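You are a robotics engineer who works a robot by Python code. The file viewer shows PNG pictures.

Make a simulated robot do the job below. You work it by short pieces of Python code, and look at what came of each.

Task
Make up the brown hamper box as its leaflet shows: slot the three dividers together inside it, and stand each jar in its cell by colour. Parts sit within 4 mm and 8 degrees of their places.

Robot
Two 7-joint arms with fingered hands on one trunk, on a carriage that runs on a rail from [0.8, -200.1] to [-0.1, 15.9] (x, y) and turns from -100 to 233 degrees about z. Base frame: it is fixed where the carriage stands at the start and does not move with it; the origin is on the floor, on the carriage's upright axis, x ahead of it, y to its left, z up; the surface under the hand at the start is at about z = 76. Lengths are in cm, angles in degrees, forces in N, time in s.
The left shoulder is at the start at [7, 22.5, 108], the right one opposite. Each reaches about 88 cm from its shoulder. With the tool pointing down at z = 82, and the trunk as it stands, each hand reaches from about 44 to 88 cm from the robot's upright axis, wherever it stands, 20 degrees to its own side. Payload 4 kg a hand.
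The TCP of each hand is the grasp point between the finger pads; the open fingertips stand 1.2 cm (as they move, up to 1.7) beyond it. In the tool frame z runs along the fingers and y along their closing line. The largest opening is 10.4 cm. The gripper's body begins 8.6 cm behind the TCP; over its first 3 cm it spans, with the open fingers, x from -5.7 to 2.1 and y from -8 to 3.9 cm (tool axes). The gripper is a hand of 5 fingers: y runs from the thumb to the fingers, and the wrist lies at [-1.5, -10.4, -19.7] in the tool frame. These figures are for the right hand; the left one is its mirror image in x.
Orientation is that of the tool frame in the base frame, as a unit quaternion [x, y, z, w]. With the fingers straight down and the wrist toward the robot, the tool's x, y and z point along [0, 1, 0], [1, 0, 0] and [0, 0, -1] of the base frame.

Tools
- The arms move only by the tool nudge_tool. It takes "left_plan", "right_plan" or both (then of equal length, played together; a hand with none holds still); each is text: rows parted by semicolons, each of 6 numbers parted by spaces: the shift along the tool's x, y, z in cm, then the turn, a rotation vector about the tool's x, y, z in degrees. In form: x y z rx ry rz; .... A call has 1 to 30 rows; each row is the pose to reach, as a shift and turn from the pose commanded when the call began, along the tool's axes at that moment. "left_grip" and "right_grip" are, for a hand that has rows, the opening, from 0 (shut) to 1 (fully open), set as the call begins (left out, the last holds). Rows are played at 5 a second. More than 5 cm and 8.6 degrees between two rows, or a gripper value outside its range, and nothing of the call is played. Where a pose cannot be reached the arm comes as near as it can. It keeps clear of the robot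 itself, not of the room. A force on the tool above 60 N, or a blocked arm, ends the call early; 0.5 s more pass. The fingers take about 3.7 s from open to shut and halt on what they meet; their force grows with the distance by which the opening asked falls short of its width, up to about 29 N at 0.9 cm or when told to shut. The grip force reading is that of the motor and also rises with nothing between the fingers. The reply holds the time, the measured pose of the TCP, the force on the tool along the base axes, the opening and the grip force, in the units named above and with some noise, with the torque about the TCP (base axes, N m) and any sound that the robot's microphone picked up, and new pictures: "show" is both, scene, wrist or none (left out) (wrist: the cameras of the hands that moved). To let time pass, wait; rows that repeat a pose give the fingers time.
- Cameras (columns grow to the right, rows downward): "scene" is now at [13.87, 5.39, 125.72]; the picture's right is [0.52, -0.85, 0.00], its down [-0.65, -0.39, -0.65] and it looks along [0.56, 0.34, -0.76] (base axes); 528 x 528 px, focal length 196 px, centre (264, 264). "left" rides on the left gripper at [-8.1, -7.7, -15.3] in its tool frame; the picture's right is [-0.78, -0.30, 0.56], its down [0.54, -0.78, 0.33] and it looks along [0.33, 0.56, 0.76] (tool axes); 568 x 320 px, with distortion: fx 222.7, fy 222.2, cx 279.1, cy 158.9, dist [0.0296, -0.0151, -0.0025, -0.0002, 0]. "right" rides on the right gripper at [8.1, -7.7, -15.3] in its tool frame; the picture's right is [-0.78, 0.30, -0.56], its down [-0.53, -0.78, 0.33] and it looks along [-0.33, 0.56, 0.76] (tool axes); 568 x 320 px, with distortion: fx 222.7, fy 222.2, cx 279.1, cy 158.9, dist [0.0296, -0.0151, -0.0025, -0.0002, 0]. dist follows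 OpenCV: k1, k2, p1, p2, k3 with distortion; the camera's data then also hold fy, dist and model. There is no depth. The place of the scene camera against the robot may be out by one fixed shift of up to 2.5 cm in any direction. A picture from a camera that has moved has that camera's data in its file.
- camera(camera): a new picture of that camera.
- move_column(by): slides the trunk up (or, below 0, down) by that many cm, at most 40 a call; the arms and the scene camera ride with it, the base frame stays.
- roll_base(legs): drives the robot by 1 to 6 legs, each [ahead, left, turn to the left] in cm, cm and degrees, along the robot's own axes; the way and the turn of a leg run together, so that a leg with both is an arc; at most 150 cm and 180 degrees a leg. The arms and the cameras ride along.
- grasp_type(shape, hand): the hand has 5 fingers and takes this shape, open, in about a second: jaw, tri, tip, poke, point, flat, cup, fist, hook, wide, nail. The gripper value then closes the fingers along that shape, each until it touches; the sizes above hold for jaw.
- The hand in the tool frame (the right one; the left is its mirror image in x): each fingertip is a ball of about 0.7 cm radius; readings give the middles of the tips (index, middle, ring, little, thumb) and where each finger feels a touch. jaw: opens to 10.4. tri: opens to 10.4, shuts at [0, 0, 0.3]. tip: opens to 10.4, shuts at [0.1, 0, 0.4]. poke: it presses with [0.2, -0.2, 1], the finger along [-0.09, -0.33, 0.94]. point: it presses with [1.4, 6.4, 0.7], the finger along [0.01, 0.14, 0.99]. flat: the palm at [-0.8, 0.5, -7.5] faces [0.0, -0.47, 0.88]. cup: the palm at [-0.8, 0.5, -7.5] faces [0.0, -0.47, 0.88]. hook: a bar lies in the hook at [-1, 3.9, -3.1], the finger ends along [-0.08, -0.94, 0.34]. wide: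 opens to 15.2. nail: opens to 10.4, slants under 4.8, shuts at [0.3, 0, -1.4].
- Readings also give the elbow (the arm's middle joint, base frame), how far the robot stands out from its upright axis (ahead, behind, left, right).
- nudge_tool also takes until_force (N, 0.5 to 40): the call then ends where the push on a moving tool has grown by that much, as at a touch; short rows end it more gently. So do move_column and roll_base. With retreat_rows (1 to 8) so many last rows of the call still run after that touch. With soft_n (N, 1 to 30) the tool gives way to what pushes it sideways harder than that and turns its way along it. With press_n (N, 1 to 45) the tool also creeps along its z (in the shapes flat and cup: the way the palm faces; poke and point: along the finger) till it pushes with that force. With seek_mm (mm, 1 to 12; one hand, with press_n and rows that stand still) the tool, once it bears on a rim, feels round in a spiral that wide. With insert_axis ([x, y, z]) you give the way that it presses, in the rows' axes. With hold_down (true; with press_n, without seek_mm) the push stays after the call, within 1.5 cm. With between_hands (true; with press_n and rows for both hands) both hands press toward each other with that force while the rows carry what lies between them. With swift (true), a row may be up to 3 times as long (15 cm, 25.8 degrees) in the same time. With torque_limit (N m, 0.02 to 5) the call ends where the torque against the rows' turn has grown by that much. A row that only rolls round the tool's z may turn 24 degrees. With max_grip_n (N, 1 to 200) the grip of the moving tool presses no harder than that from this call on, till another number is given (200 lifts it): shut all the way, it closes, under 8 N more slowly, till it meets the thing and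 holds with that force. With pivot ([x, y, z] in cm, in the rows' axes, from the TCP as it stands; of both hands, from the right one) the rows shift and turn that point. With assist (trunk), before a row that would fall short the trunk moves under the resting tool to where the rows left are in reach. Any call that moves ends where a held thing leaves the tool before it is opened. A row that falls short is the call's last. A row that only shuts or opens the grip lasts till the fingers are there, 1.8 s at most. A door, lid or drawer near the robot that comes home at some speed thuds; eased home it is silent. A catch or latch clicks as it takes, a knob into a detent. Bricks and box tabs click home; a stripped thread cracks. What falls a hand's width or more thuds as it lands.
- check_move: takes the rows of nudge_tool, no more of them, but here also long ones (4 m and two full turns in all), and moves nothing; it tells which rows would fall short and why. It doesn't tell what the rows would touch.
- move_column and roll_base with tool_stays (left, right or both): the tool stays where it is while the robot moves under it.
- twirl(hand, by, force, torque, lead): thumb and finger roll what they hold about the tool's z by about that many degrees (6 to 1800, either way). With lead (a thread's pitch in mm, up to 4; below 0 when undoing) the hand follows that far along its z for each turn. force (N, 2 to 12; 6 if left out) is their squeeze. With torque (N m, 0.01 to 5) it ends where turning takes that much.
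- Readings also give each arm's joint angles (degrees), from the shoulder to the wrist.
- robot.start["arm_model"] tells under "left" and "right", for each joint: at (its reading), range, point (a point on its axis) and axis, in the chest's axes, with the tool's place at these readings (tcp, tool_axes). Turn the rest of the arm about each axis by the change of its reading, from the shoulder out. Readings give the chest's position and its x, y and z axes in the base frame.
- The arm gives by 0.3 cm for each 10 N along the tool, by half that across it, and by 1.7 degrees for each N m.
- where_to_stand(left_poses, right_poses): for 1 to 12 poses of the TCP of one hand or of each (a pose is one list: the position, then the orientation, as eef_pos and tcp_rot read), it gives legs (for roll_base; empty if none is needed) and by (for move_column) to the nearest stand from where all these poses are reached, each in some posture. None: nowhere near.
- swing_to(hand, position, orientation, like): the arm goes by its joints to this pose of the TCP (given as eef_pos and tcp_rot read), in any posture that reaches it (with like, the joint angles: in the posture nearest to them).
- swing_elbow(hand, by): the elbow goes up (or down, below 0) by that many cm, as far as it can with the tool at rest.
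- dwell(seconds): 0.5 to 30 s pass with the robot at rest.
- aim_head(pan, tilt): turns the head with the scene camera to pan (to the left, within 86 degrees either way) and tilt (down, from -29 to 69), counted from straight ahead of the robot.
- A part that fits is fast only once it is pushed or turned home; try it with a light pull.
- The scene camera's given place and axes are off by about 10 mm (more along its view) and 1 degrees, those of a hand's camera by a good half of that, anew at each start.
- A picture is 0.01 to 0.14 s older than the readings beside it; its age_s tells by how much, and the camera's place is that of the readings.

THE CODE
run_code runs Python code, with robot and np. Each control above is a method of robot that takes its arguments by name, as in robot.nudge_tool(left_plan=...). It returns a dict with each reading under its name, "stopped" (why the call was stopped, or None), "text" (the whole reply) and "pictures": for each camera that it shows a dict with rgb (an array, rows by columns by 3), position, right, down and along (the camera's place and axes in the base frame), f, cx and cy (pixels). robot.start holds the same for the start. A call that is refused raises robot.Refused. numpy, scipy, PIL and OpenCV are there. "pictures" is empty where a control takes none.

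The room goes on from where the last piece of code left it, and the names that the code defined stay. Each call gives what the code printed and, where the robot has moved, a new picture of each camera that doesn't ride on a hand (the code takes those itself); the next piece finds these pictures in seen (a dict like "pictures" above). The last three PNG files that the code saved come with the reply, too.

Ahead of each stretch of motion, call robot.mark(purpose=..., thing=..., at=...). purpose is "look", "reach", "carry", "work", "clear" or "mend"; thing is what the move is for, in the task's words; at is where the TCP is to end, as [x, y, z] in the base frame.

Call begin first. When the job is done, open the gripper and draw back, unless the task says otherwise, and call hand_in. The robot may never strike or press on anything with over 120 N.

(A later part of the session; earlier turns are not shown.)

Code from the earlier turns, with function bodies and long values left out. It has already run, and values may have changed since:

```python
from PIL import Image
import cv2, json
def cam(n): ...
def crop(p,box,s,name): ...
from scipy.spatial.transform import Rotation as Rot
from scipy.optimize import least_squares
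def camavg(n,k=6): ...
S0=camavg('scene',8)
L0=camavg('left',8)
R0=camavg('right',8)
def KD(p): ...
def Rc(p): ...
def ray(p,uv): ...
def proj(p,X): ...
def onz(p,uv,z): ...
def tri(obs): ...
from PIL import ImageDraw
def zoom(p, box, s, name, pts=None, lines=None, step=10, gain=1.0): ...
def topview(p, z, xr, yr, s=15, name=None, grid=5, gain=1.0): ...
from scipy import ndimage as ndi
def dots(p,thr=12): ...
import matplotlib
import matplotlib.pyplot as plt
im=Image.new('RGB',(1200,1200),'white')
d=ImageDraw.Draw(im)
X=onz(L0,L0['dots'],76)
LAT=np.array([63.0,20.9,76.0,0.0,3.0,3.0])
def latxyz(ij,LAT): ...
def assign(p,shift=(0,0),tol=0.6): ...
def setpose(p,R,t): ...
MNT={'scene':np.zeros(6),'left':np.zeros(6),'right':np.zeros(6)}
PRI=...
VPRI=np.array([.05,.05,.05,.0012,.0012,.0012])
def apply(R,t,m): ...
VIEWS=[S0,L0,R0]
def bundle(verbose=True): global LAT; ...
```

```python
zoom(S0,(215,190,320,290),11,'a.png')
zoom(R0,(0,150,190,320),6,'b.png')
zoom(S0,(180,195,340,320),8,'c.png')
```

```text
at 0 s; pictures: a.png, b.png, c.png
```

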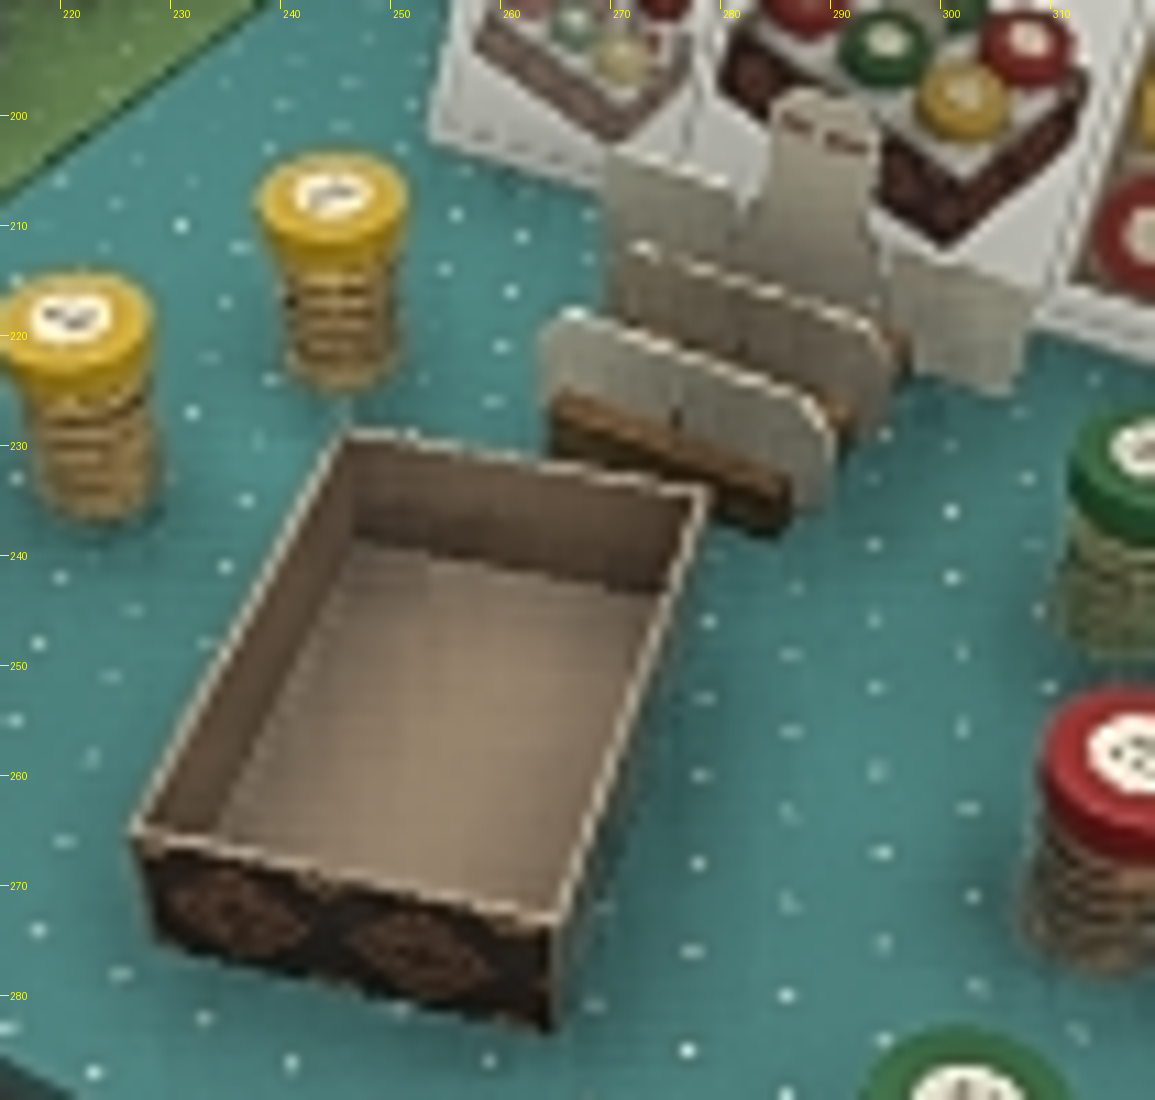

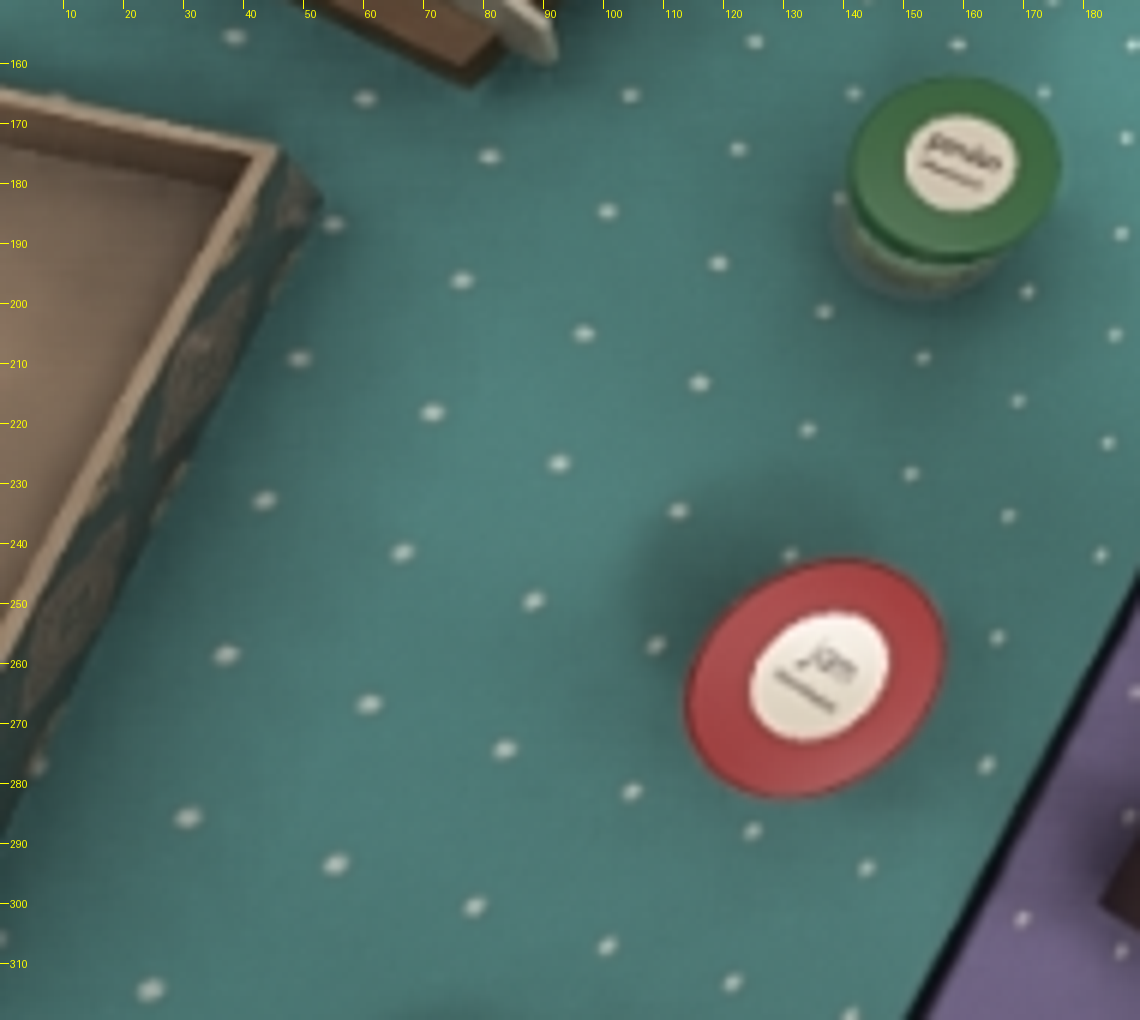

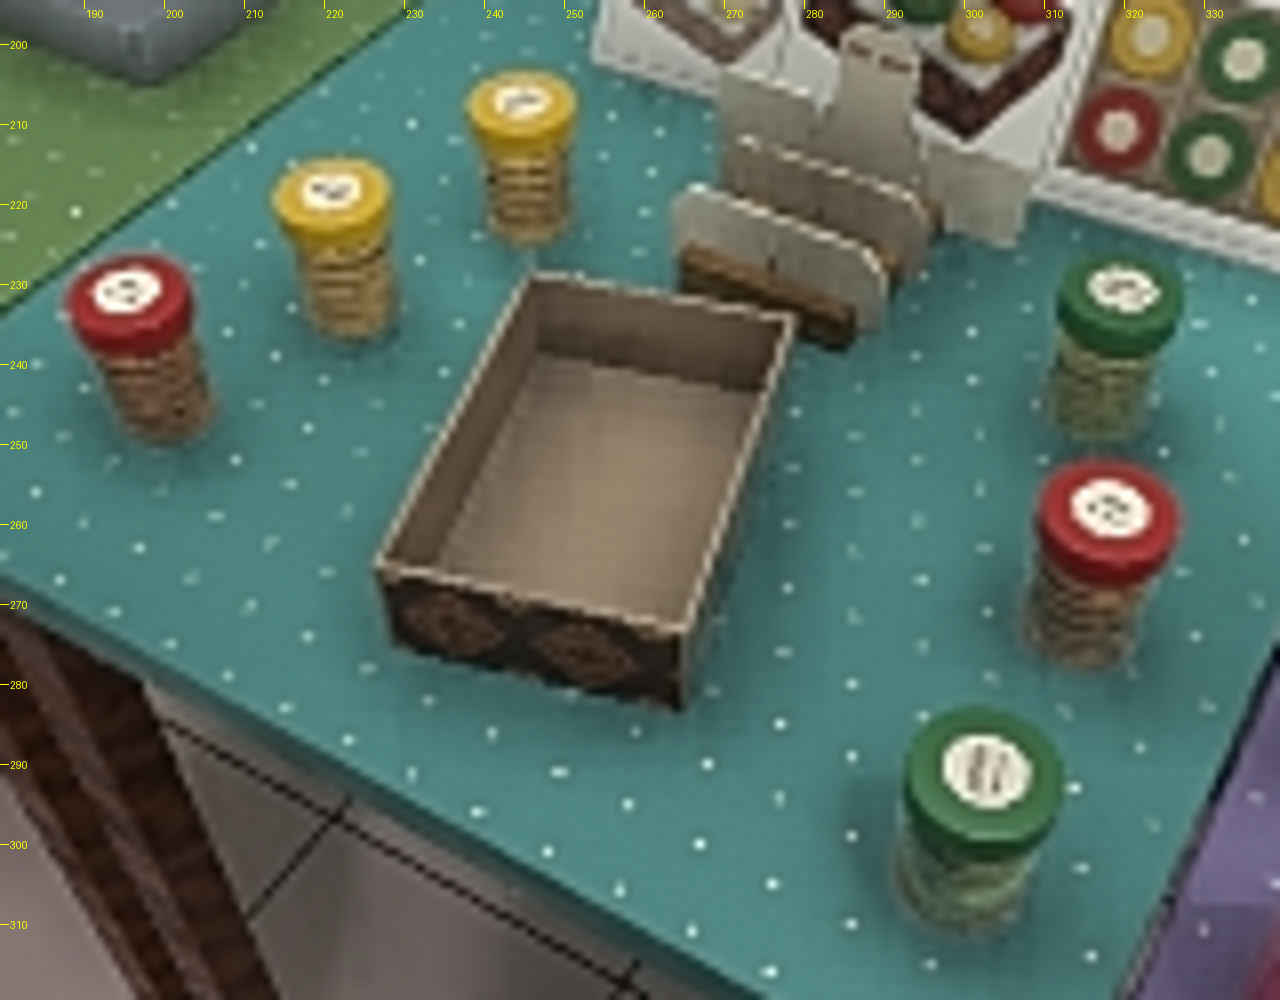

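```python
def Z(x0,y0,s): return lambda a,b:np.array([x0+a/s-.5,y0+b/s-.5])
l=Z(310,0,6); s1=Z(215,190,11); r1=Z(0,150,6); s2=Z(180,195,8); r0=Z(0,0,4.5)
def T(n,*obs):
    X,e=tri(obs); print(n,X.round(2),[x.tolist() for x in e]); return X
b1=T('box far right',(L0,l(648,343)),(S0,s1(712,488)),(R0,r1(281,146)))
b2=T('box near right',(L0,l(1275,566)),(S0,s1(560,926)))
b3=T('box near left',(L0,l(885,922)),(S0,s1(130,832)))
b4=T('box far left',(L0,l(373,625)),(S0,s1(340,428)))
print([np.linalg.norm(a-b).round(2) for a,b in ((b1,b2),(b2,b3),(b3,b4),(b4,b1))])
print('bottom',onz(L0,l(877,982),LAT[2]),onz(S0,s1(553,1035),LAT[2]),onz(R0,r1(325,200),LAT[2]))
T('G1',(S0,s2(1123,288)),(R0,r1(960,163)))
T('R1',(S0,s2(1111,507)),(R0,r1(819,676)))
T('Y1',(S0,s2(522,101)),(L0,l(112,553)))
y2=T('Y2',(S0,s2(331,191)),(L0,l(157,787)))
T('R2',(S0,s2(127,291)),(L0,np.array([691/2-.5,353/2-.5])))
print('G2',onz(S0,s2(987,771),y2[2]))
T('long top left',(R0,r0(178,243)),(L0,l(130,358)),(S0,s1(607,145)))
T('long top right',(R0,r0(665,541)),(L0,l(526,57)),(S0,s1(1035,292)))
T('long bot right',(R0,r0(650,594)),(L0,l(542,152)),(S0,s1(1010,397)))
T('long bot left',(R0,r0(196,330)),(L0,l(172,428)))
T('tab top left',(R0,r0(396,297)),(L0,l(252,147)),(S0,s1(800,90)))
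T('tab top right',(R0,r0(478,343)),(L0,l(313,95)),(S0,s1(860,103)))
T('s1 top left',(R0,r0(52,494)),(L0,l(328,416)),(S0,s1(572,312)))
T('s1 top right',(R0,r0(375,660)),(L0,l(562,247)),(S0,s1(805,395)))
T('s1 chamf left',(R0,r0(22,493)),(L0,l(306,460)),(S0,s1(540,335)))
T('s1 chamf right',(R0,r0(412,693)),(L0,l(603,247)),(S0,s1(835,440)))
T('s1 bot right',(R0,r0(415,720)),(S0,s1(825,515)))
T('s2 top left',(R0,r0(186,402)),(L0,l(272,354)),(S0,s1(640,245)))
T('s2 top right',(R0,r0(477,566)),(L0,l(488,186)),(S0,s1(862,322)))
T('s2 chamf right',(R0,r0(506,600)),(L0,l(527,188)),(S0,s1(893,362)))
T('s2 chamf left',(R0,r0(152,397)),(L0,l(252,393)))
T('s1 slot top',(R0,r0(226,615)),(L0,l(459,380)),(S0,s1(677,410)))
T('rack top near right',(R0,r0(348,727)),(L0,l(600,335)),(S0,s1(782,497)))
T('rack top near left',(R0,r0(45,571)),(L0,l(370,492)),(S0,s1(550,415)))
s3=Z(250,120,9)
T('leaflet top right',(R0,r0(1400,150)),(S0,s3(1207,190)))
T('leaflet bot right',(R0,r0(1005,683)),(S0,s3(897,1003)))
```

```text
box far right [59.99 25.53 80.89] [[-0.3, -0.4], [-0.1, 0.2], [-0.2, 0.2]]
box near right [43.   20.73 80.85] [[0.0, 0.1], [0.0, -0.1]]
box near left [39.75 32.25 80.77] [[-0.0, -0.1], [-0.1, 0.1]]
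box far left [56.59 37.1  80.85] [[0.0, 0.1], [0.1, -0.1]]
[np.float64(17.66), np.float64(11.96), np.float64(17.53), np.float64(12.06)]
bottom [39.74010371 32.201439   75.82981746] [42.98600835 20.93811267 75.82981746] [59.9958896  25.55119736 75.82981746]
G1 [66.1  13.8  83.17] [[0.1, 0.0], [-0.1, -0.0]]
R1 [54.26  9.78 83.17] [[-0.0, -0.0], [0.0, 0.0]]
Y1 [64.52 42.75 83.07] [[0.0, -0.0], [0.0, 0.0]]
Y2 [54.37 45.82 83.15] [[0.0, -0.0], [0.0, 0.1]]
R2 [44.75 48.69 83.06] [[-0.1, 0.1], [-0.0, -0.1]]
G2 [41.62707259  8.99864507 83.15334973]
long top left [74.71 37.8  81.04] [[-0.7, -0.8], [0.2, -0.0], [0.1, 0.2]]
long top right [74.56 20.93 80.93] [[-0.3, 0.6], [-0.8, -0.6], [0.0, 0.3]]
long bot right [74.27 20.95 76.65] [[-0.5, -0.1], [-0.2, -0.5], [0.1, 0.3]]
long bot left [74.21 37.69 76.76] [[-0.1, -0.5], [0.3, 0.1]]
tab top left [75.03 30.6  85.31] [[0.2, 0.3], [-0.2, -0.4], [-0.1, 0.2]]
tab top right [74.99 28.16 85.52] [[-1.1, 0.4], [-0.8, -0.6], [0.3, 0.4]]
s1 top left [65.41 33.84 81.08] [[0.5, 0.0], [0.2, 0.1], [-0.1, -0.1]]
s1 top right [65.45 24.98 81.02] [[-1.0, -0.4], [-0.1, -0.3], [0.2, 0.3]]
s1 chamf left [65.41 35.07 79.7 ] [[0.4, -0.4], [0.4, 0.3], [-0.1, -0.2]]
s1 chamf right [65.32 23.75 79.88] [[-0.4, 0.0], [-0.2, -0.1], [0.1, 0.1]]
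s1 bot right [65.38 23.85 76.64] [[0.1, 0.0], [-0.0, -0.0]]
s2 top left [69.99 33.8  80.97] [[0.1, 0.2], [-0.1, -0.2], [-0.1, 0.1]]
s2 top right [69.95 24.98 81.06] [[-1.7, -0.7], [-0.0, -0.0], [0.6, 0.2]]
s2 chamf right [69.78 23.77 80.  ] [[-0.9, -0.3], [-0.1, -0.3], [0.2, 0.3]]
s2 chamf left [69.96 35.03 79.9 ] [[0.0, 0.1], [-0.1, -0.0]]
s1 slot top [65.08 29.41 78.89] [[-0.5, -0.0], [-0.2, -0.1], [0.1, 0.1]]
rack top near right [63.91 24.91 77.85] [[-0.0, -0.3], [-0.0, -0.7], [-0.3, 0.4]]
rack top near left [64.01 33.84 77.75] [[0.9, 0.7], [-0.1, 0.2], [-0.1, -0.2]]
leaflet top right [ 92.56   7.28 103.49] [[-0.8, 0.0], [0.5, -0.3]]
leaflet bot right [80.    6.04 76.5 ] [[0.6, 0.2], [-0.4, 0.0]]
at 0 s; pictures: none, as the robot has not moved
```

```python
from scipy.spatial.transform import Slerp
from scipy.interpolate import PchipInterpolator
RD=np.array([[0,1,0],[1,0,0],[0,0,-1.]]).T
def Ryaw(psi): return Rot.from_euler('z',psi,degrees=True).as_matrix()@RD
LAST=robot.start
def meas(h,r=None):
    r=r or LAST; return np.array(r[h+'_eef_pos'],float),Rot.from_quat(r[h+'_tcp_rot']).as_matrix()
CMD={h:(meas(h)[0],RD.copy()) for h in ('left','right')}
def rows_of(h,poses):
    p0,R0_=CMD[h]
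    return '; '.join(' '.join('%.3f'%v for v in np.r_[R0_.T@(p-p0),Rot.from_matrix(R0_.T@R).as_rotvec(degrees=True)]) for p,R in poses)
def path(h,wps,v=3.5,w=7.0,blend=0.25,nmin=2):
    # smooth, corner-rounded path through waypoints [(pos,R)], eased at both ends
    P=[CMD[h][0]]+[np.array(a,float) for a,_ in wps]; Rs=[CMD[h][1]]+[b for _,b in wps]
    seg=[max(np.linalg.norm(P[i+1]-P[i])/v,np.degrees(Rot.from_matrix(Rs[i].T@Rs[i+1]).magnitude())/w,1e-3) for i in range(len(P)-1)]
    s=np.r_[0,np.cumsum(seg)]; S=s[-1]; sl=Slerp(s,Rot.from_matrix(np.array(Rs))); P=np.array(P)
    lin=lambda q:np.array([np.interp(q,s,P[:,k]) for k in range(3)])
    def pos(q):
        for i in range(1,len(s)-1):
            b=min(seg[i-1],seg[i])*min(blend*2,0.5)
            if abs(q-s[i])<b:
                t=(q-s[i]+b)/(2*b); return (1-t)**2*lin(s[i]-b)+2*t*(1-t)*P[i]+t*t*lin(s[i]+b)
        return lin(q)
    n=max(nmin,int(np.ceil(S+(2 if S>1.5 else 0.5)))); 
    wt=np.array([min(1,(i+1)/3,(n-i)/3) for i in range(n)]); q=np.cumsum(wt)/wt.sum()*S
    q=np.clip(q,0,S)
    return [(pos(x),sl(x).as_matrix()) for x in q]
def rep(r,hs):
    print('t',r['time'],'stopped:',r['stopped'])
    for h in hs:
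        p,R=meas(h,r); e=Rot.from_matrix(R@CMD[h][1].T).as_rotvec(degrees=True)
        print(' ',h,p,'cmd',CMD[h][0].round(2),'roterr',e.round(2),'F',r[h+'_wrist_force'],'T',r[h+'_torque'],'w',r[h+'_gripper_width'],'gf',r[h+'_gripper_force'],'q',r[h+'_joint angles'],'elb',r[h+'_elbow'])
    std=set(robot.start.keys())
    for k in r:
        if k not in std: print('  ',k,':',r[k])
def play(plans,grip={},quiet=False,**kw):
    global LAST
    n=max(len(v) for v in plans.values())
    a={}
    for h,ps in plans.items():
        ps=list(ps)+[ps[-1]]*(n-len(ps)); a[h+'_plan']=rows_of(h,ps)
        if grip.get(h) is not None: a[h+'_grip']=float(grip[h])
    r=robot.nudge_tool(**a,**kw); LAST=r
    for h,ps in plans.items():
        CMD[h]=(ps[-1][0].copy(),ps[-1][1].copy())
        if r['stopped'] or 'press_n' in kw or 'soft_n' in kw: CMD[h]=(meas(h)[0],CMD[h][1] if np.degrees(Rot.from_matrix(meas(h)[1].T@CMD[h][1]).magnitude())<0.7 else meas(h)[1])
    if not quiet: rep(r,plans.keys())
    return r
def go(h,wps,grip=None,v=3.5,w=7.0,hold=0,blend=.25,nmin=2,**kw):
    ps=path(h,wps,v,w,blend,nmin); ps+= [ps[-1]]*hold
    return play({h:ps},{h:grip},**kw)
def chk(h,poses):
    r=robot.check_move(**{h+'_plan':rows_of(h,[(np.array(p,float),R) for p,R in poses])}); print(r['text']); return r
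chk('left',[((74.9,29.4,91),Ryaw(0)),((74.9,29.4,83.5),Ryaw(0)),((74.9,29.4,92),Ryaw(0)),((49.85,28.9,92),Ryaw(-74)),((49.85,28.9,83),Ryaw(-74)),((49.85,28.9,92),Ryaw(-74)),((70,29.4,88),Ryaw(0)),((70,29.4,80),Ryaw(0)),((47,28,88),Ryaw(16)),((47,28,80),Ryaw(16))])
chk('left',[((74.9,29.4,91),Ryaw(0)),((74.9,29.4,83.5),Ryaw(0)),((74.9,29.4,92),Ryaw(0)),((49.85,28.9,92),Ryaw(106)),((49.85,28.9,83),Ryaw(106))])
chk('right',[((74.9,29.4,91),Ryaw(0)),((74.9,29.4,83.5),Ryaw(0)),((74.9,29.4,92),Ryaw(0)),((49.85,28.9,92),Ryaw(106)),((49.85,28.9,83),Ryaw(106))])
```

```text
left hand would fall short: row 1, 2, 3, 8 (row 1: joint 1, 2 at its end (1 is at the shoulder); short by 0.4 cm and 0.0 degrees; another posture of the arm reaches the last pose; with assist the robot looks for a place from which the rows are in reach)
left fingertips at the last pose, as now bent (base frame): [[52.8, 29.0, 79.7], [52.4, 30.6, 79.6], [52.1, 32.3, 80.0], [51.4, 33.6, 81.9], [41.4, 26.3, 79.8]]
left hand would fall short: row 1, 2, 3 (row 1: joint 1, 2 at its end (1 is at the shoulder); short by 0.4 cm and 0.0 degrees; another posture of the arm reaches the last pose; with assist the robot looks for a place from which the rows are in reach)
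left fingertips at the last pose, as now bent (base frame): [[48.9, 34.6, 82.7], [47.2, 34.2, 82.6], [45.6, 33.8, 83.0], [44.2, 33.1, 84.9], [51.5, 23.2, 82.8]]
right hand would fall short: row 1, 2, 3, 4, 5 (row 1: the arm is stretched; short by 16.0 cm and 0.0 degrees; the last pose is in reach with the trunk moved by -5.0 cm; with assist the robot looks for a place from which the rows are in reach)
right fingertips at the last pose, as now bent (base frame): [[47.7, 34.4, 82.8], [49.3, 34.9, 82.7], [50.9, 35.4, 83.1], [52.4, 35.6, 85.0], [51.5, 23.3, 82.9]]
at 0 s; pictures: scene
```

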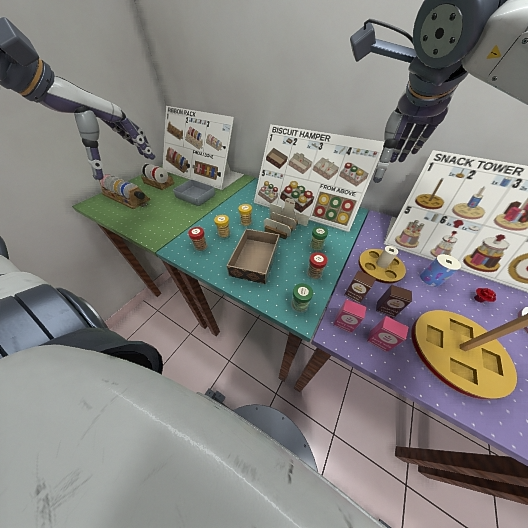

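```python
AM=robot.start['arm_model']
def rodr(a,t):
    K=np.array([[0,-a[2],a[1]],[a[2],0,-a[0]],[-a[1],a[0],0]]); return np.eye(3)+np.sin(t)*K+(1-np.cos(t))*K@K
def fk(h,q,full=False):
    m=AM[h]; R=np.eye(3); t=np.zeros(3); pts=[];axs=[]
    for i in range(7):
        a=np.array(m['axis'][i]);a=a/np.linalg.norm(a); p=np.array(m['point'][i])
        pts.append(R@p+t); axs.append(R@a)
        Ri=rodr(a,np.radians(q[i]-m['at'][i])); t=t+R@(p-Ri@p); R=R@Ri
    P=R@np.array(m['tcp'])+t; RR=R@np.array(m['tool_axes']).T
    return (P,RR,np.array(pts),np.array(axs)) if full else (P,RR)
def ik(h,P,R,q0,iters=60,center=0.05):
    rg=np.array(AM[h]['range']); q=np.array(q0,float); mid=rg.mean(1); hw=(rg[:,1]-rg[:,0])/2
    for it in range(iters):
        p,Rr,pts,axs=fk(h,q,True)
        e=np.r_[P-p,30*cv2.Rodrigues(R@Rr.T)[0].ravel()]
        J=np.vstack([np.cross(axs,p-pts).T,30*axs.T])
        Jp=J.T@np.linalg.inv(J@J.T+1.0*np.eye(6)); dq=Jp@e
        if it<iters-8: dq+=(np.eye(7)-Jp@J)@(-center*4*((q-mid)/hw)**5)
        dq=np.degrees(dq); dq*=min(1,20/max(np.abs(dq).max(),1e-9)); q=np.clip(q+dq,rg[:,0],rg[:,1])
    return q,np.linalg.norm(e),np.min(hw-abs(q-mid)),pts
def tochest(P,R,st):
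    Rb=Rot.from_euler('z',st[2],degrees=True).as_matrix(); return Rb.T@(np.array(P)-[0,st[0],108+st[1]]),Rb.T@R
seqL=[((74.9,29.4,91),0),((74.9,29.4,83.5),0),((74.9,29.4,92),0),((49.85,28.9,92),-74),((49.85,28.9,83),-74),((70,29.4,88),0),((70,29.4,80),0),((47,28,88),16),((47,28,80),16),((44.7,48.7,82),16),((64.5,42.7,82),16),((66,13.8,82),0),((41.6,9,82),-30)]
for st in [(0,0,0),(0,10,0),(15,0,0),(15,8,0),(15,8,15),(15,0,15)]:
    q=LAST['left_joint angles']; print(st)
    for P,psi in seqL:
        q,e,mg,pts=ik('left',*tochest(P,Ryaw(psi),st),q); print('   ',P,psi,q.round(0),'err %.2f margin %.0f'%(e,mg),pts[3].round(0))
```

```text
(0, 0, 0)
    (74.9, 29.4, 91) 0 [-66. 147.  47.  64. 104. -40.  29.] err 0.85 margin 0 [34. 40. 11.]
    (74.9, 29.4, 83.5) 0 [-66. 147.  38.  64. 105. -29.  33.] err 6.90 margin 0 [34. 40. 10.]
    (74.9, 29.4, 92) 0 [-66. 147.  48.  64. 104. -41.  29.] err 0.30 margin 0 [34. 40. 11.]
    (49.85, 28.9, 92) -74 [-47. 116.  41. 102. 137. -55. -59.] err 0.00 margin 19 [20. 52. 10.]
    (49.85, 28.9, 83) -74 [-57. 118.  37. 101. 139. -43. -68.] err 0.00 margin 9 [22. 52.  8.]
    (70, 29.4, 88) 0 [-61. 143.  40.  80.  93. -35.  44.] err 0.00 margin 4 [32. 42. 12.]
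    (70, 29.4, 80) 0 [-66. 147.  32.  78.  88. -24.  54.] err 1.85 margin 0 [34. 40. 10.]
    (47, 28, 88) 16 [-37. 125.  27. 133.  58. -59.  98.] err 0.00 margin 11 [21. 50. 15.]
    (47, 28, 80) 16 [-52. 128.  25. 131.  41. -56. 112.] err 0.00 margin 13 [25. 49. 12.]
    (44.7, 48.7, 82) 16 [  8. 107. -33. 118.  57. -36.  63.] err 0.00 margin 26 [ 7. 55.  9.]
    (64.5, 42.7, 82) 16 [ 49.  55. -40.  86.  45. -72.  36.] err 0.00 margin 43 [ 24.  49. -12.]
    (66, 13.8, 82) 0 [ 66.  32. -66.  90.  41. -77.  53.] err 0.00 margin 38 [ 35.  39. -11.]
    (41.6, 9, 82) -30 [ 64.  49. -77. 137.  43. -76.  57.] err 0.00 margin 7 [ 28.  47. -10.]
(0, 10, 0)
    (74.9, 29.4, 91) 0 [-66. 147.  36.  64. 105. -26.  35.] err 9.38 margin 0 [34. 40. 10.]
    (74.9, 29.4, 83.5) 0 [-66. 147.  30.  64. 101. -17.  44.] err 17.60 margin 0 [34. 40. 10.]
    (74.9, 29.4, 92) 0 [-66. 147.  37.  64. 105. -27.  34.] err 8.37 margin 0 [34. 40. 10.]
    (49.85, 28.9, 92) -74 [-58. 118.  36. 101. 140. -42. -69.] err 0.00 margin 8 [22. 52.  8.]
    (49.85, 28.9, 83) -74 [-66. 125.  31.  96. 153. -31. -86.] err 3.47 margin 0 [26. 50.  7.]
    (70, 29.4, 88) 0 [-62. 147.  -1.  84. 142.   4.  28.] err 19.97 margin 0 [33. 41. 12.]
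    (70, 29.4, 80) 0 [-66. 147.   4.  77. 160.   7.   6.] err 19.15 margin 0 [34. 41. 10.]
    (47, 28, 88) 16 [-46. 147.  -3. 133. 164.  42.  -9.] err 11.27 margin 0 [29. 41. 19.]
    (47, 28, 80) 16 [-62. 147.   6. 127. 164.  51. -21.] err 13.66 margin 0 [33. 41. 12.]
    (44.7, 48.7, 82) 16 [-50. 140. -22. 112. 153.  28.  -3.] err 0.00 margin 7 [28. 45. 15.]
    (64.5, 42.7, 82) 16 [-66. 147.  -8.  82. 158.   8.  17.] err 11.15 margin 0 [34. 41. 10.]
    (66, 13.8, 82) 0 [-66. 147.   5.  99. 164.  27.  -9.] err 22.79 margin 0 [34. 41. 10.]
    (41.6, 9, 82) -30 [-66. 147.  25. 133. 164.  48. -53.] err 12.47 margin 0 [34. 40. 10.]
(15, 0, 0)
    (74.9, 29.4, 91) 0 [-66. 147.  58.  69.  87. -48.  52.] err 13.47 margin 0 [34. 40. 11.]
    (74.9, 29.4, 83.5) 0 [-66. 147.  50.  71.  83. -39.  61.] err 17.31 margin 0 [34. 40. 11.]
    (74.9, 29.4, 92) 0 [-66. 147.  60.  68.  87. -50.  51.] err 13.13 margin 0 [34. 40. 11.]
    (49.85, 28.9, 92) -74 [-55. 132.  51. 109. 131. -40. -37.] err 0.00 margin 11 [27. 47. 13.]
    (49.85, 28.9, 83) -74 [-63. 135.  45. 109. 128. -28. -41.] err 0.00 margin 3 [30. 46. 10.]
    (70, 29.4, 88) 0 [-50. 147.  -1.  98. 164.   6.  32.] err 35.40 margin 0 [30. 41. 17.]
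    (70, 29.4, 80) 0 [-59. 147.  -1. 100. 164.  17.  16.] err 31.79 margin 0 [33. 41. 13.]
    (47, 28, 88) 16 [-22. 147.   6. 139. 164.  26.  25.] err 25.46 margin 0 [19. 41. 26.]
    (47, 28, 80) 16 [-66. 147. 108. 144. 164. 115. -96.] err 77.08 margin 0 [34. 39. 13.]
    (44.7, 48.7, 82) 16 [  13.    3.   20.  136.  164.  111. -172.] err 13.74 margin 0 [ 16.  25. -33.]
    (64.5, 42.7, 82) 16 [  37.   -2.    8.   95.  164.   94. -172.] err 3.68 margin 0 [ 29.  22. -26.]
    (66, 13.8, 82) 0 [  42.  -18.  -16.   78.  164.   89. -161.] err 0.05 margin 0 [ 30.  11. -22.]
    (41.6, 9, 82) -30 [  14.  -16.  -37.  124.  164.  107. -172.] err 5.76 margin 0 [ 16.  12. -31.]
(15, 8, 0)
    (74.9, 29.4, 91) 0 [-66. 147.  50.  71.  82. -39.  61.] err 17.64 margin 0 [34. 40. 11.]
    (74.9, 29.4, 83.5) 0 [-66. 147.  43.  71.  74. -31.  73.] err 23.46 margin 0 [34. 40. 11.]
    (74.9, 29.4, 92) 0 [-66. 147.  51.  71.  83. -40.  60.] err 16.99 margin 0 [34. 40. 11.]
    (49.85, 28.9, 92) -74 [-62. 134.  45. 109. 128. -30. -41.] err 0.00 margin 4 [30. 46. 10.]
    (49.85, 28.9, 83) -74 [-66. 140.  38. 105. 136. -17. -53.] err 4.92 margin 0 [32. 43.  9.]
    (70, 29.4, 88) 0 [-59. 147.  -1. 100. 164.  17.  16.] err 31.79 margin 0 [33. 41. 13.]
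    (70, 29.4, 80) 0 [-66. 147.   1.  94. 164.  22.   2.] err 28.92 margin 0 [34. 41. 10.]
    (47, 28, 88) 16 [ -66.  147.  114.  144.  164.  115. -111.] err 79.35 margin 0 [34. 39. 13.]
    (47, 28, 80) 16 [-66. 147.  77. 144. 164. 115. -66.] err 66.90 margin 0 [34. 39. 12.]
    (44.7, 48.7, 82) 16 [-52. 147.  -9. 130. 164.  42.  -9.] err 6.14 margin 0 [31. 41. 16.]
    (64.5, 42.7, 82) 16 [-64. 147.  -8. 102. 164.  22.  15.] err 21.98 margin 0 [33. 41. 11.]
    (66, 13.8, 82) 0 [-66. 147.  66. 126. 164.  84. -66.] err 57.83 margin 0 [34. 39. 11.]
    (41.6, 9, 82) -30 [-66. 147.  82. 144. 164. 115. -85.] err 70.89 margin 0 [34. 39. 12.]
(15, 8, 15)
    (74.9, 29.4, 91) 0 [-66. 147.  59.  71.  78. -41.  63.] err 36.12 margin 0 [34. 40. 11.]
    (74.9, 29.4, 83.5) 0 [-66. 147.  53.  73.  68. -35.  75.] err 40.24 margin 0 [34. 40. 11.]
    (74.9, 29.4, 92) 0 [-66. 147.  60.  70.  79. -41.  62.] err 35.67 margin 0 [34. 40. 11.]
    (49.85, 28.9, 92) -74 [-66. 147.  56.  96. 137. -34. -49.] err 8.89 margin 0 [34. 40. 11.]
    (49.85, 28.9, 83) -74 [-66. 147.  49.  95. 141. -24. -58.] err 16.54 margin 0 [34. 40. 11.]
    (70, 29.4, 88) 0 [-61. 147.   9.  99. 164.  23.  -4.] err 39.22 margin 0 [33. 41. 12.]
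    (70, 29.4, 80) 0 [-66. 147.  12.  94. 164.  27. -25.] err 38.74 margin 0 [34. 41. 10.]
    (47, 28, 88) 16 [ -66.  147.  106.  144.  164.  115. -113.] err 76.47 margin 0 [34. 39. 13.]
    (47, 28, 80) 16 [-66. 147.  76. 144. 164. 115. -68.] err 66.32 margin 0 [34. 39. 12.]
    (44.7, 48.7, 82) 16 [-57. 147.   8. 122. 164.  39. -23.] err 9.59 margin 0 [32. 41. 14.]
    (64.5, 42.7, 82) 16 [-66. 147.   3.  99. 164.  25.  -2.] err 29.42 margin 0 [34. 41. 10.]
    (66, 13.8, 82) 0 [-66. 147.  81. 135. 164. 113. -75.] err 76.57 margin 0 [34. 39. 12.]
    (41.6, 9, 82) -30 [ -66.  147.  107.  144.  164.  115. -128.] err 88.57 margin 0 [34. 39. 13.]
(15, 0, 15)
    (74.9, 29.4, 91) 0 [-66. 147.  66.  68.  84. -48.  54.] err 33.33 margin 0 [34. 39. 11.]
    (74.9, 29.4, 83.5) 0 [-66. 147.  59.  70.  78. -41.  62.] err 35.89 margin 0 [34. 40. 11.]
    (74.9, 29.4, 92) 0 [-66. 147.  67.  67.  85. -49.  53.] err 33.11 margin 0 [34. 39. 11.]
    (49.85, 28.9, 92) -74 [-66. 147.  66.  95. 133. -45. -42.] err 4.57 margin 0 [34. 39. 11.]
    (49.85, 28.9, 83) -74 [-66. 147.  55.  96. 137. -33. -50.] err 9.61 margin 0 [34. 40. 11.]
    (70, 29.4, 88) 0 [-52. 147.   7. 100. 164.  14.  19.] err 43.43 margin 0 [31. 41. 16.]
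    (70, 29.4, 80) 0 [-61. 147.   9.  99. 164.  23.  -4.] err 39.22 margin 0 [33. 41. 12.]
    (47, 28, 88) 16 [-50. 147.  89. 144. 164. 115. -73.] err 79.94 margin 0 [27. 39. 22.]
    (47, 28, 80) 16 [ -66.  147.  106.  144.  164.  115. -117.] err 76.44 margin 0 [34. 39. 13.]
    (44.7, 48.7, 82) 16 [ -66.  147.  136.  144.  164.  115. -155.] err 86.71 margin 0 [33. 40. 13.]
    (64.5, 42.7, 82) 16 [-66. 143.  72. 127. 164.  79. -81.] err 56.98 margin 0 [33. 42. 11.]
    (66, 13.8, 82) 0 [-66. 147.  90. 138. 164. 115. -80.] err 76.04 margin 0 [34. 39. 12.]
    (41.6, 9, 82) -30 [ -66.  147.  119.  144.  164.  115. -172.] err 91.75 margin 0 [34. 40. 13.]
at 0 s; pictures: none, as the robot has not moved
```

```python
st=(0,0,0); q=[60,35,-50,65,45,-70,40]; qs=[]
for P,psi in seqL:
    q,e,mg,pts=ik('left',*tochest(P,Ryaw(psi),st),q); qs.append(q); print('   ',P,psi,q.round(0),'err %.2f margin %.0f'%(e,mg),pts[3].round(0))
q=qs[0]
for psi in (0,40,80,106):
    q,e,mg,pts=ik('left',*tochest((49.85,28.9,85),Ryaw(psi),st),q); print(psi,q.round(0),e,mg,pts[3].round(0))
q0=np.array(LAST['left_joint angles'])
for t in np.linspace(0,1,9):
    p,R,pts,_=fk('left',q0+(qs[0]-q0)*t,True); print((p+[0,0,108]).round(1),R[:,2].round(2),(pts[3]+[0,0,108]).round(0))
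q=LAST['right_joint angles']
for P,psi in [((66.1,13.8,90),0),((66.1,13.8,82),30),((66.1,13.8,82),60),((54.3,9.8,82),16),((41.6,9,82),16),((50.7,26,82),16),((49,31.7,82),16),((45,24.5,82),61),((56,27.7,82),61),((45,15,100),16),((45,15,100),45)]:
    q,e,mg,pts=ik('right',*tochest(P,Ryaw(psi),st),q); print(' R ',P,psi,q.round(0),'err %.2f margin %.0f'%(e,mg),pts[3].round(0))
```

```text
(74.9, 29.4, 91) 0 [ 77.  36. -60.  64.  56. -71.  23.] err 0.00 margin 44 [35. 41. -5.]
    (74.9, 29.4, 83.5) 0 [ 71.  36. -62.  63.  54. -63.  25.] err 0.00 margin 52 [34. 41. -8.]
    (74.9, 29.4, 92) 0 [ 81.  37. -66.  64.  60. -70.  24.] err 0.00 margin 45 [35. 41. -3.]
    (49.85, 28.9, 92) -74 [ 68.  68. -55. 102. 110. -78. -43.] err 0.00 margin 37 [21. 53. -4.]
    (49.85, 28.9, 83) -74 [ 54.  67. -54. 101. 105. -69. -49.] err 0.00 margin 43 [20. 53. -8.]
    (70, 29.4, 88) 0 [ 75.  45. -66.  80.  58. -69.  33.] err 0.00 margin 46 [32. 45. -6.]
    (70, 29.4, 80) 0 [ 67.  45. -67.  78.  53. -61.  34.] err 0.00 margin 54 [31. 45. -9.]
    (47, 28, 88) 16 [ 76.  70. -75. 133.  52. -87.  78.] err 0.00 margin 11 [20. 54. -3.]
    (47, 28, 80) 16 [ 62.  69. -76. 131.  38. -80.  81.] err 0.00 margin 13 [19. 54. -6.]
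    (44.7, 48.7, 82) 16 [ 52.  99. -67. 118.  58. -47.  52.] err 0.00 margin 26 [ 5. 56.  3.]
    (64.5, 42.7, 82) 16 [ 62.  60. -61.  86.  52. -65.  42.] err 0.00 margin 50 [24. 51. -8.]
    (66, 13.8, 82) 0 [ 71.  34. -74.  90.  44. -74.  56.] err 0.00 margin 41 [35. 40. -9.]
    (41.6, 9, 82) -30 [ 67.  50. -79. 137.  44. -75.  58.] err 0.00 margin 7 [29. 47. -9.]
0 [ 60.  72. -62. 126.  52. -72.  55.] 2.864289338439558e-14 17.877237497830976 [18. 54. -5.]
40 [ 84.  61. -89. 125.  49. -97. 103.] 1.0048591735576161e-14 18.285169940338093 [25. 51. -2.]
80 [ 104.   46. -113.  113.   73. -105.  144.] 2.5618982671915014e-14 10.246134476716989 [31. 46.  5.]
106 [ 109.   39. -121.  102.   91. -104.  164.] 2.4613922385709617e-14 8.239487609657346 [33. 43.  8.]
[ 35.1  51.3 107.4] [ 0. -0. -1.] [  6.  56. 101.]
[ 38.9  52.8 103.1] [ 0.01 -0.17 -0.99] [ 7. 55. 98.]
[43.6 52.5 98.5] [ 0.01 -0.3  -0.95] [10. 54. 95.]
[49.2 50.2 94.2] [-0.01 -0.39 -0.92] [14. 53. 93.]
[55.  46.2 90.8] [-0.04 -0.43 -0.9 ] [18. 51. 92.]
[60.7 41.1 88.6] [-0.08 -0.41 -0.91] [23. 49. 93.]
[65.9 36.  87.8] [-0.09 -0.33 -0.94] [28. 46. 95.]
[70.6 31.8 88.5] [-0.07 -0.19 -0.98] [32. 44. 98.]
[74.9 29.4 91. ] [-0.  0. -1.] [ 35.  41. 103.]
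 R  (66.1, 13.8, 90) 0 [  99.   -8. -102.   57. -111.   70. -108.] err 0.00 margin 15 [ 40. -16.   5.]
 R  (66.1, 13.8, 82) 30 [  90.   -2. -102.   60. -108.   49. -138.] err 0.00 margin 21 [ 41. -19.  -1.]
 R  (66.1, 13.8, 82) 60 [  83.   -2.  -88.   49.  -90.   51. -172.] err 10.42 margin 0 [ 41. -19.  -4.]
 R  (54.3, 9.8, 82) 16 [  95.    8. -106.   96. -125.   66.  -96.] err 0.00 margin 31 [ 41. -25.   2.]
 R  (41.6, 9, 82) 16 [ 100.    6. -110.  118. -128.   76.  -73.] err 0.00 margin 26 [ 41. -24.   5.]
 R  (50.7, 26, 82) 16 [  92.  -19. -103.   71. -122.   70.  -96.] err 0.00 margin 4 [ 38. -10.   0.]
 R  (49, 31.7, 82) 16 [  87.  -23.  -99.   59. -125.   72. -100.] err 7.48 margin 0 [37. -7. -2.]
 R  (45, 24.5, 82) 61 [  93.   -7. -104.   86. -111.   46. -136.] err 0.00 margin 16 [ 40. -16.   1.]
 R  (56, 27.7, 82) 61 [  86.  -16.  -97.   53.  -96.   47. -169.] err 0.00 margin 3 [ 39. -11.  -3.]
 R  (45, 15, 100) 16 [120.   1. -97. 101. -99.  75. -92.] err 0.00 margin 24 [ 37. -21.  17.]
 R  (45, 15, 100) 45 [ 113.    8.  -92.  102.  -98.   63. -124.] err 0.00 margin 31 [ 38. -25.  13.]
at 0 s; pictures: none, as the robot has not moved
```

```python
def quat(R): return Rot.from_matrix(R).as_quat().tolist()
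Pw=np.array([70,30.2,98.])
qw,e,mg,_=ik('left',*tochest(Pw,Ryaw(0),st),[75,40,-55,75,58,-75,25]); print(qw.round(0),e,mg)
for t in np.linspace(0,1,9):
    p,R,pts,_=fk('left',q0+(qw-q0)*t,True); print((p+[0,0,108]).round(1),R[:,2].round(2),(pts[3]+[0,0,108]).round(0))
robot.mark(purpose='reach',thing='long divider',at=[74.9,29.4,83.7])
LAST=robot.grasp_type(shape='tri',hand='left'); print(LAST['text'])
LAST=robot.swing_to(hand='left',position=Pw.tolist(),orientation=quat(Ryaw(0)),like=qw.round(1).tolist()); CMD['left']=(Pw,Ryaw(0)); rep(LAST,['left','right'])
print(LAST['chest position'],LAST['chest axes'])
def view(n,k=6,add=True,tol=0.7):
    p=camavg(n,k); p['R0']=Rc(p); p['t0']=p['position'].copy(); setpose(p,*apply(p['R0'],p['t0'],MNT[n]))
    p['dots']=dots(p); p['state']={h:meas(h) for h in ('left','right')}; p['cmd']=dict(CMD); p['tips']={h:np.array(LAST[h+'_fingertips']) for h in ('left','right')}
    if len(p['dots']): print(n,assign(p,tol=tol))
    if add and len(p.get('ij',[]))>=8: VIEWS.append(p)
    return p
L1=view('left'); bundle()
zoom(L1,(0,0,568,320),2.5,'a.png',step=20)
```

```text
[ 88.  45. -69.  77.  66. -76.  29.] 2.040878629308206e-14 38.779405145382384
[ 35.1  51.3 107.4] [ 0. -0. -1.] [  6.  56. 101.]
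[ 38.8  51.5 103.9] [ 0.   -0.15 -0.99] [ 7. 55. 99.]
[ 43.3  50.1 100.5] [-0.01 -0.26 -0.96] [10. 54. 97.]
[48.4 47.3 97.7] [-0.03 -0.34 -0.94] [14. 53. 95.]
[53.6 43.3 95.8] [-0.06 -0.38 -0.93] [18. 52. 95.]
[58.4 38.7 94.9] [-0.08 -0.36 -0.93] [23. 51. 97.]
[62.7 34.4 94.9] [-0.08 -0.28 -0.96] [27. 49. 99.]
[66.6 31.3 95.8] [-0.06 -0.16 -0.98] [ 30.  47. 103.]
[70.  30.2 98. ] [-0.  0. -1.] [ 32.  45. 108.]
time: 0.9
left_eef_pos: [35.03, 51.35, 107.33]
left_tcp_rot: [0.708, 0.707, 0.0, 0.0]
left_wrist_force: [-0.7, -0.5, -0.4]
left_torque: [-0.05, -0.02, -0.02]
left_gripper_width: 10.23
left_gripper_force: 0.0
left_shape: tri
left_fingertips: [[-0.79, 5.76, 0.3], [0.88, 5.95, 0.37], [2.55, -0.79, -4.96], [3.55, -0.91, -5.44], [-0.02, -5.91, 0.2]]
left_joint angles: [-18.0, 75.6, 70.3, 112.7, 87.8, -106.4, 9.5]
left_elbow: [5.73, 55.87, 101.71]
right_eef_pos: [62.31, 4.46, 106.99]
right_tcp_rot: [0.707, 0.707, 0.0, 0.0]
right_wrist_force: [-0.3, 0.0, 0.0]
right_torque: [0.02, -0.02, 0.01]
right_gripper_width: 10.37
right_gripper_force: 0.1
right_shape: jaw
right_fingertips: [[0.67, 5.81, 0.28], [-1.13, 5.9, 0.43], [-2.82, 5.89, -0.02], [-4.3, 5.65, -1.91], [0.01, -5.93, 0.14]]
right_joint angles: [104.9, 7.5, -78.0, 74.5, -113.5, 92.2, -115.8]
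right_elbow: [39.9, -25.09, 117.19]
trunk travel left (down, up): [-57.5, 36.5]
robot x, y, heading: [-0.02, 0.25, -0.3]
stands out: [69.9, 22.8, 61.8, 222.2]
chest position: [0.02, -0.07, 107.94]
chest axes: [[1.0, 0.0, 0.0], [0.0, 1.0, 0.0], [0.0, 0.0, 1.0]]
head pan, tilt: [31.3, 49.3]
t 5.3 stopped: None
  left [69.99 30.14 97.95] cmd [70.  30.2 98. ] roterr [-0.24  0.24  0.  ] F [0.5, 0.2, 0.1] T [0.0, -0.01, -0.02] w 10.23 gf 0.1 q [85.8, 44.5, -65.5, 76.5, 64.1, -77.7, 28.6] elb [32.52, 45.05, 107.06]
  right [ 62.31   4.48 107.02] cmd [ 62.32   4.46 106.98] roterr [0. 0. 0.] F [-0.4, 0.5, -0.1] T [0.01, -0.02, -0.01] w 10.37 gf 0.1 q [104.8, 7.6, -78.1, 74.6, -113.5, 92.2, -115.7] elb [39.49, -24.95, 117.32]
[-0.02, -0.05, 108.18] [[1.0, 0.0, 0.0], [0.0, 1.0, 0.0], [0.0, 0.0, 1.0]]
left (np.int64(60), 61)
scene 58 rms 0.16 [0. 0. 0.] [0. 0. 0.]
left 111 rms 0.104 [0.02 0.01 0.01] [-0.01 -0.    0.01]
right 72 rms 0.106 [-0. -0. -0.] [-0.02  0.   -0.01]
left 60 rms 0.103 [-0.02 -0.02 -0.01] [ 0.02  0.01 -0.03]
scene [1.48 1.65 0.06] [0.15 0.08 0.04] sd [0.33 0.33 0.37]
left [ 0.02 -0.27 -0.08] [ 0.44  0.47 -0.5 ] sd [0.29 0.29 0.35]
right [-0.31 -0.02 -0.35] [-0.74  0.14 -0.21] sd [0.29 0.29 0.35]
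LAT [6.24657e+01 2.05567e+01 7.60722e+01 1.90000e-03 2.99870e+00 2.97260e+00] sd [0.323 0.291 0.325 0.002 0.006 0.006]
at 5 s; pictures: scene, a.png
```

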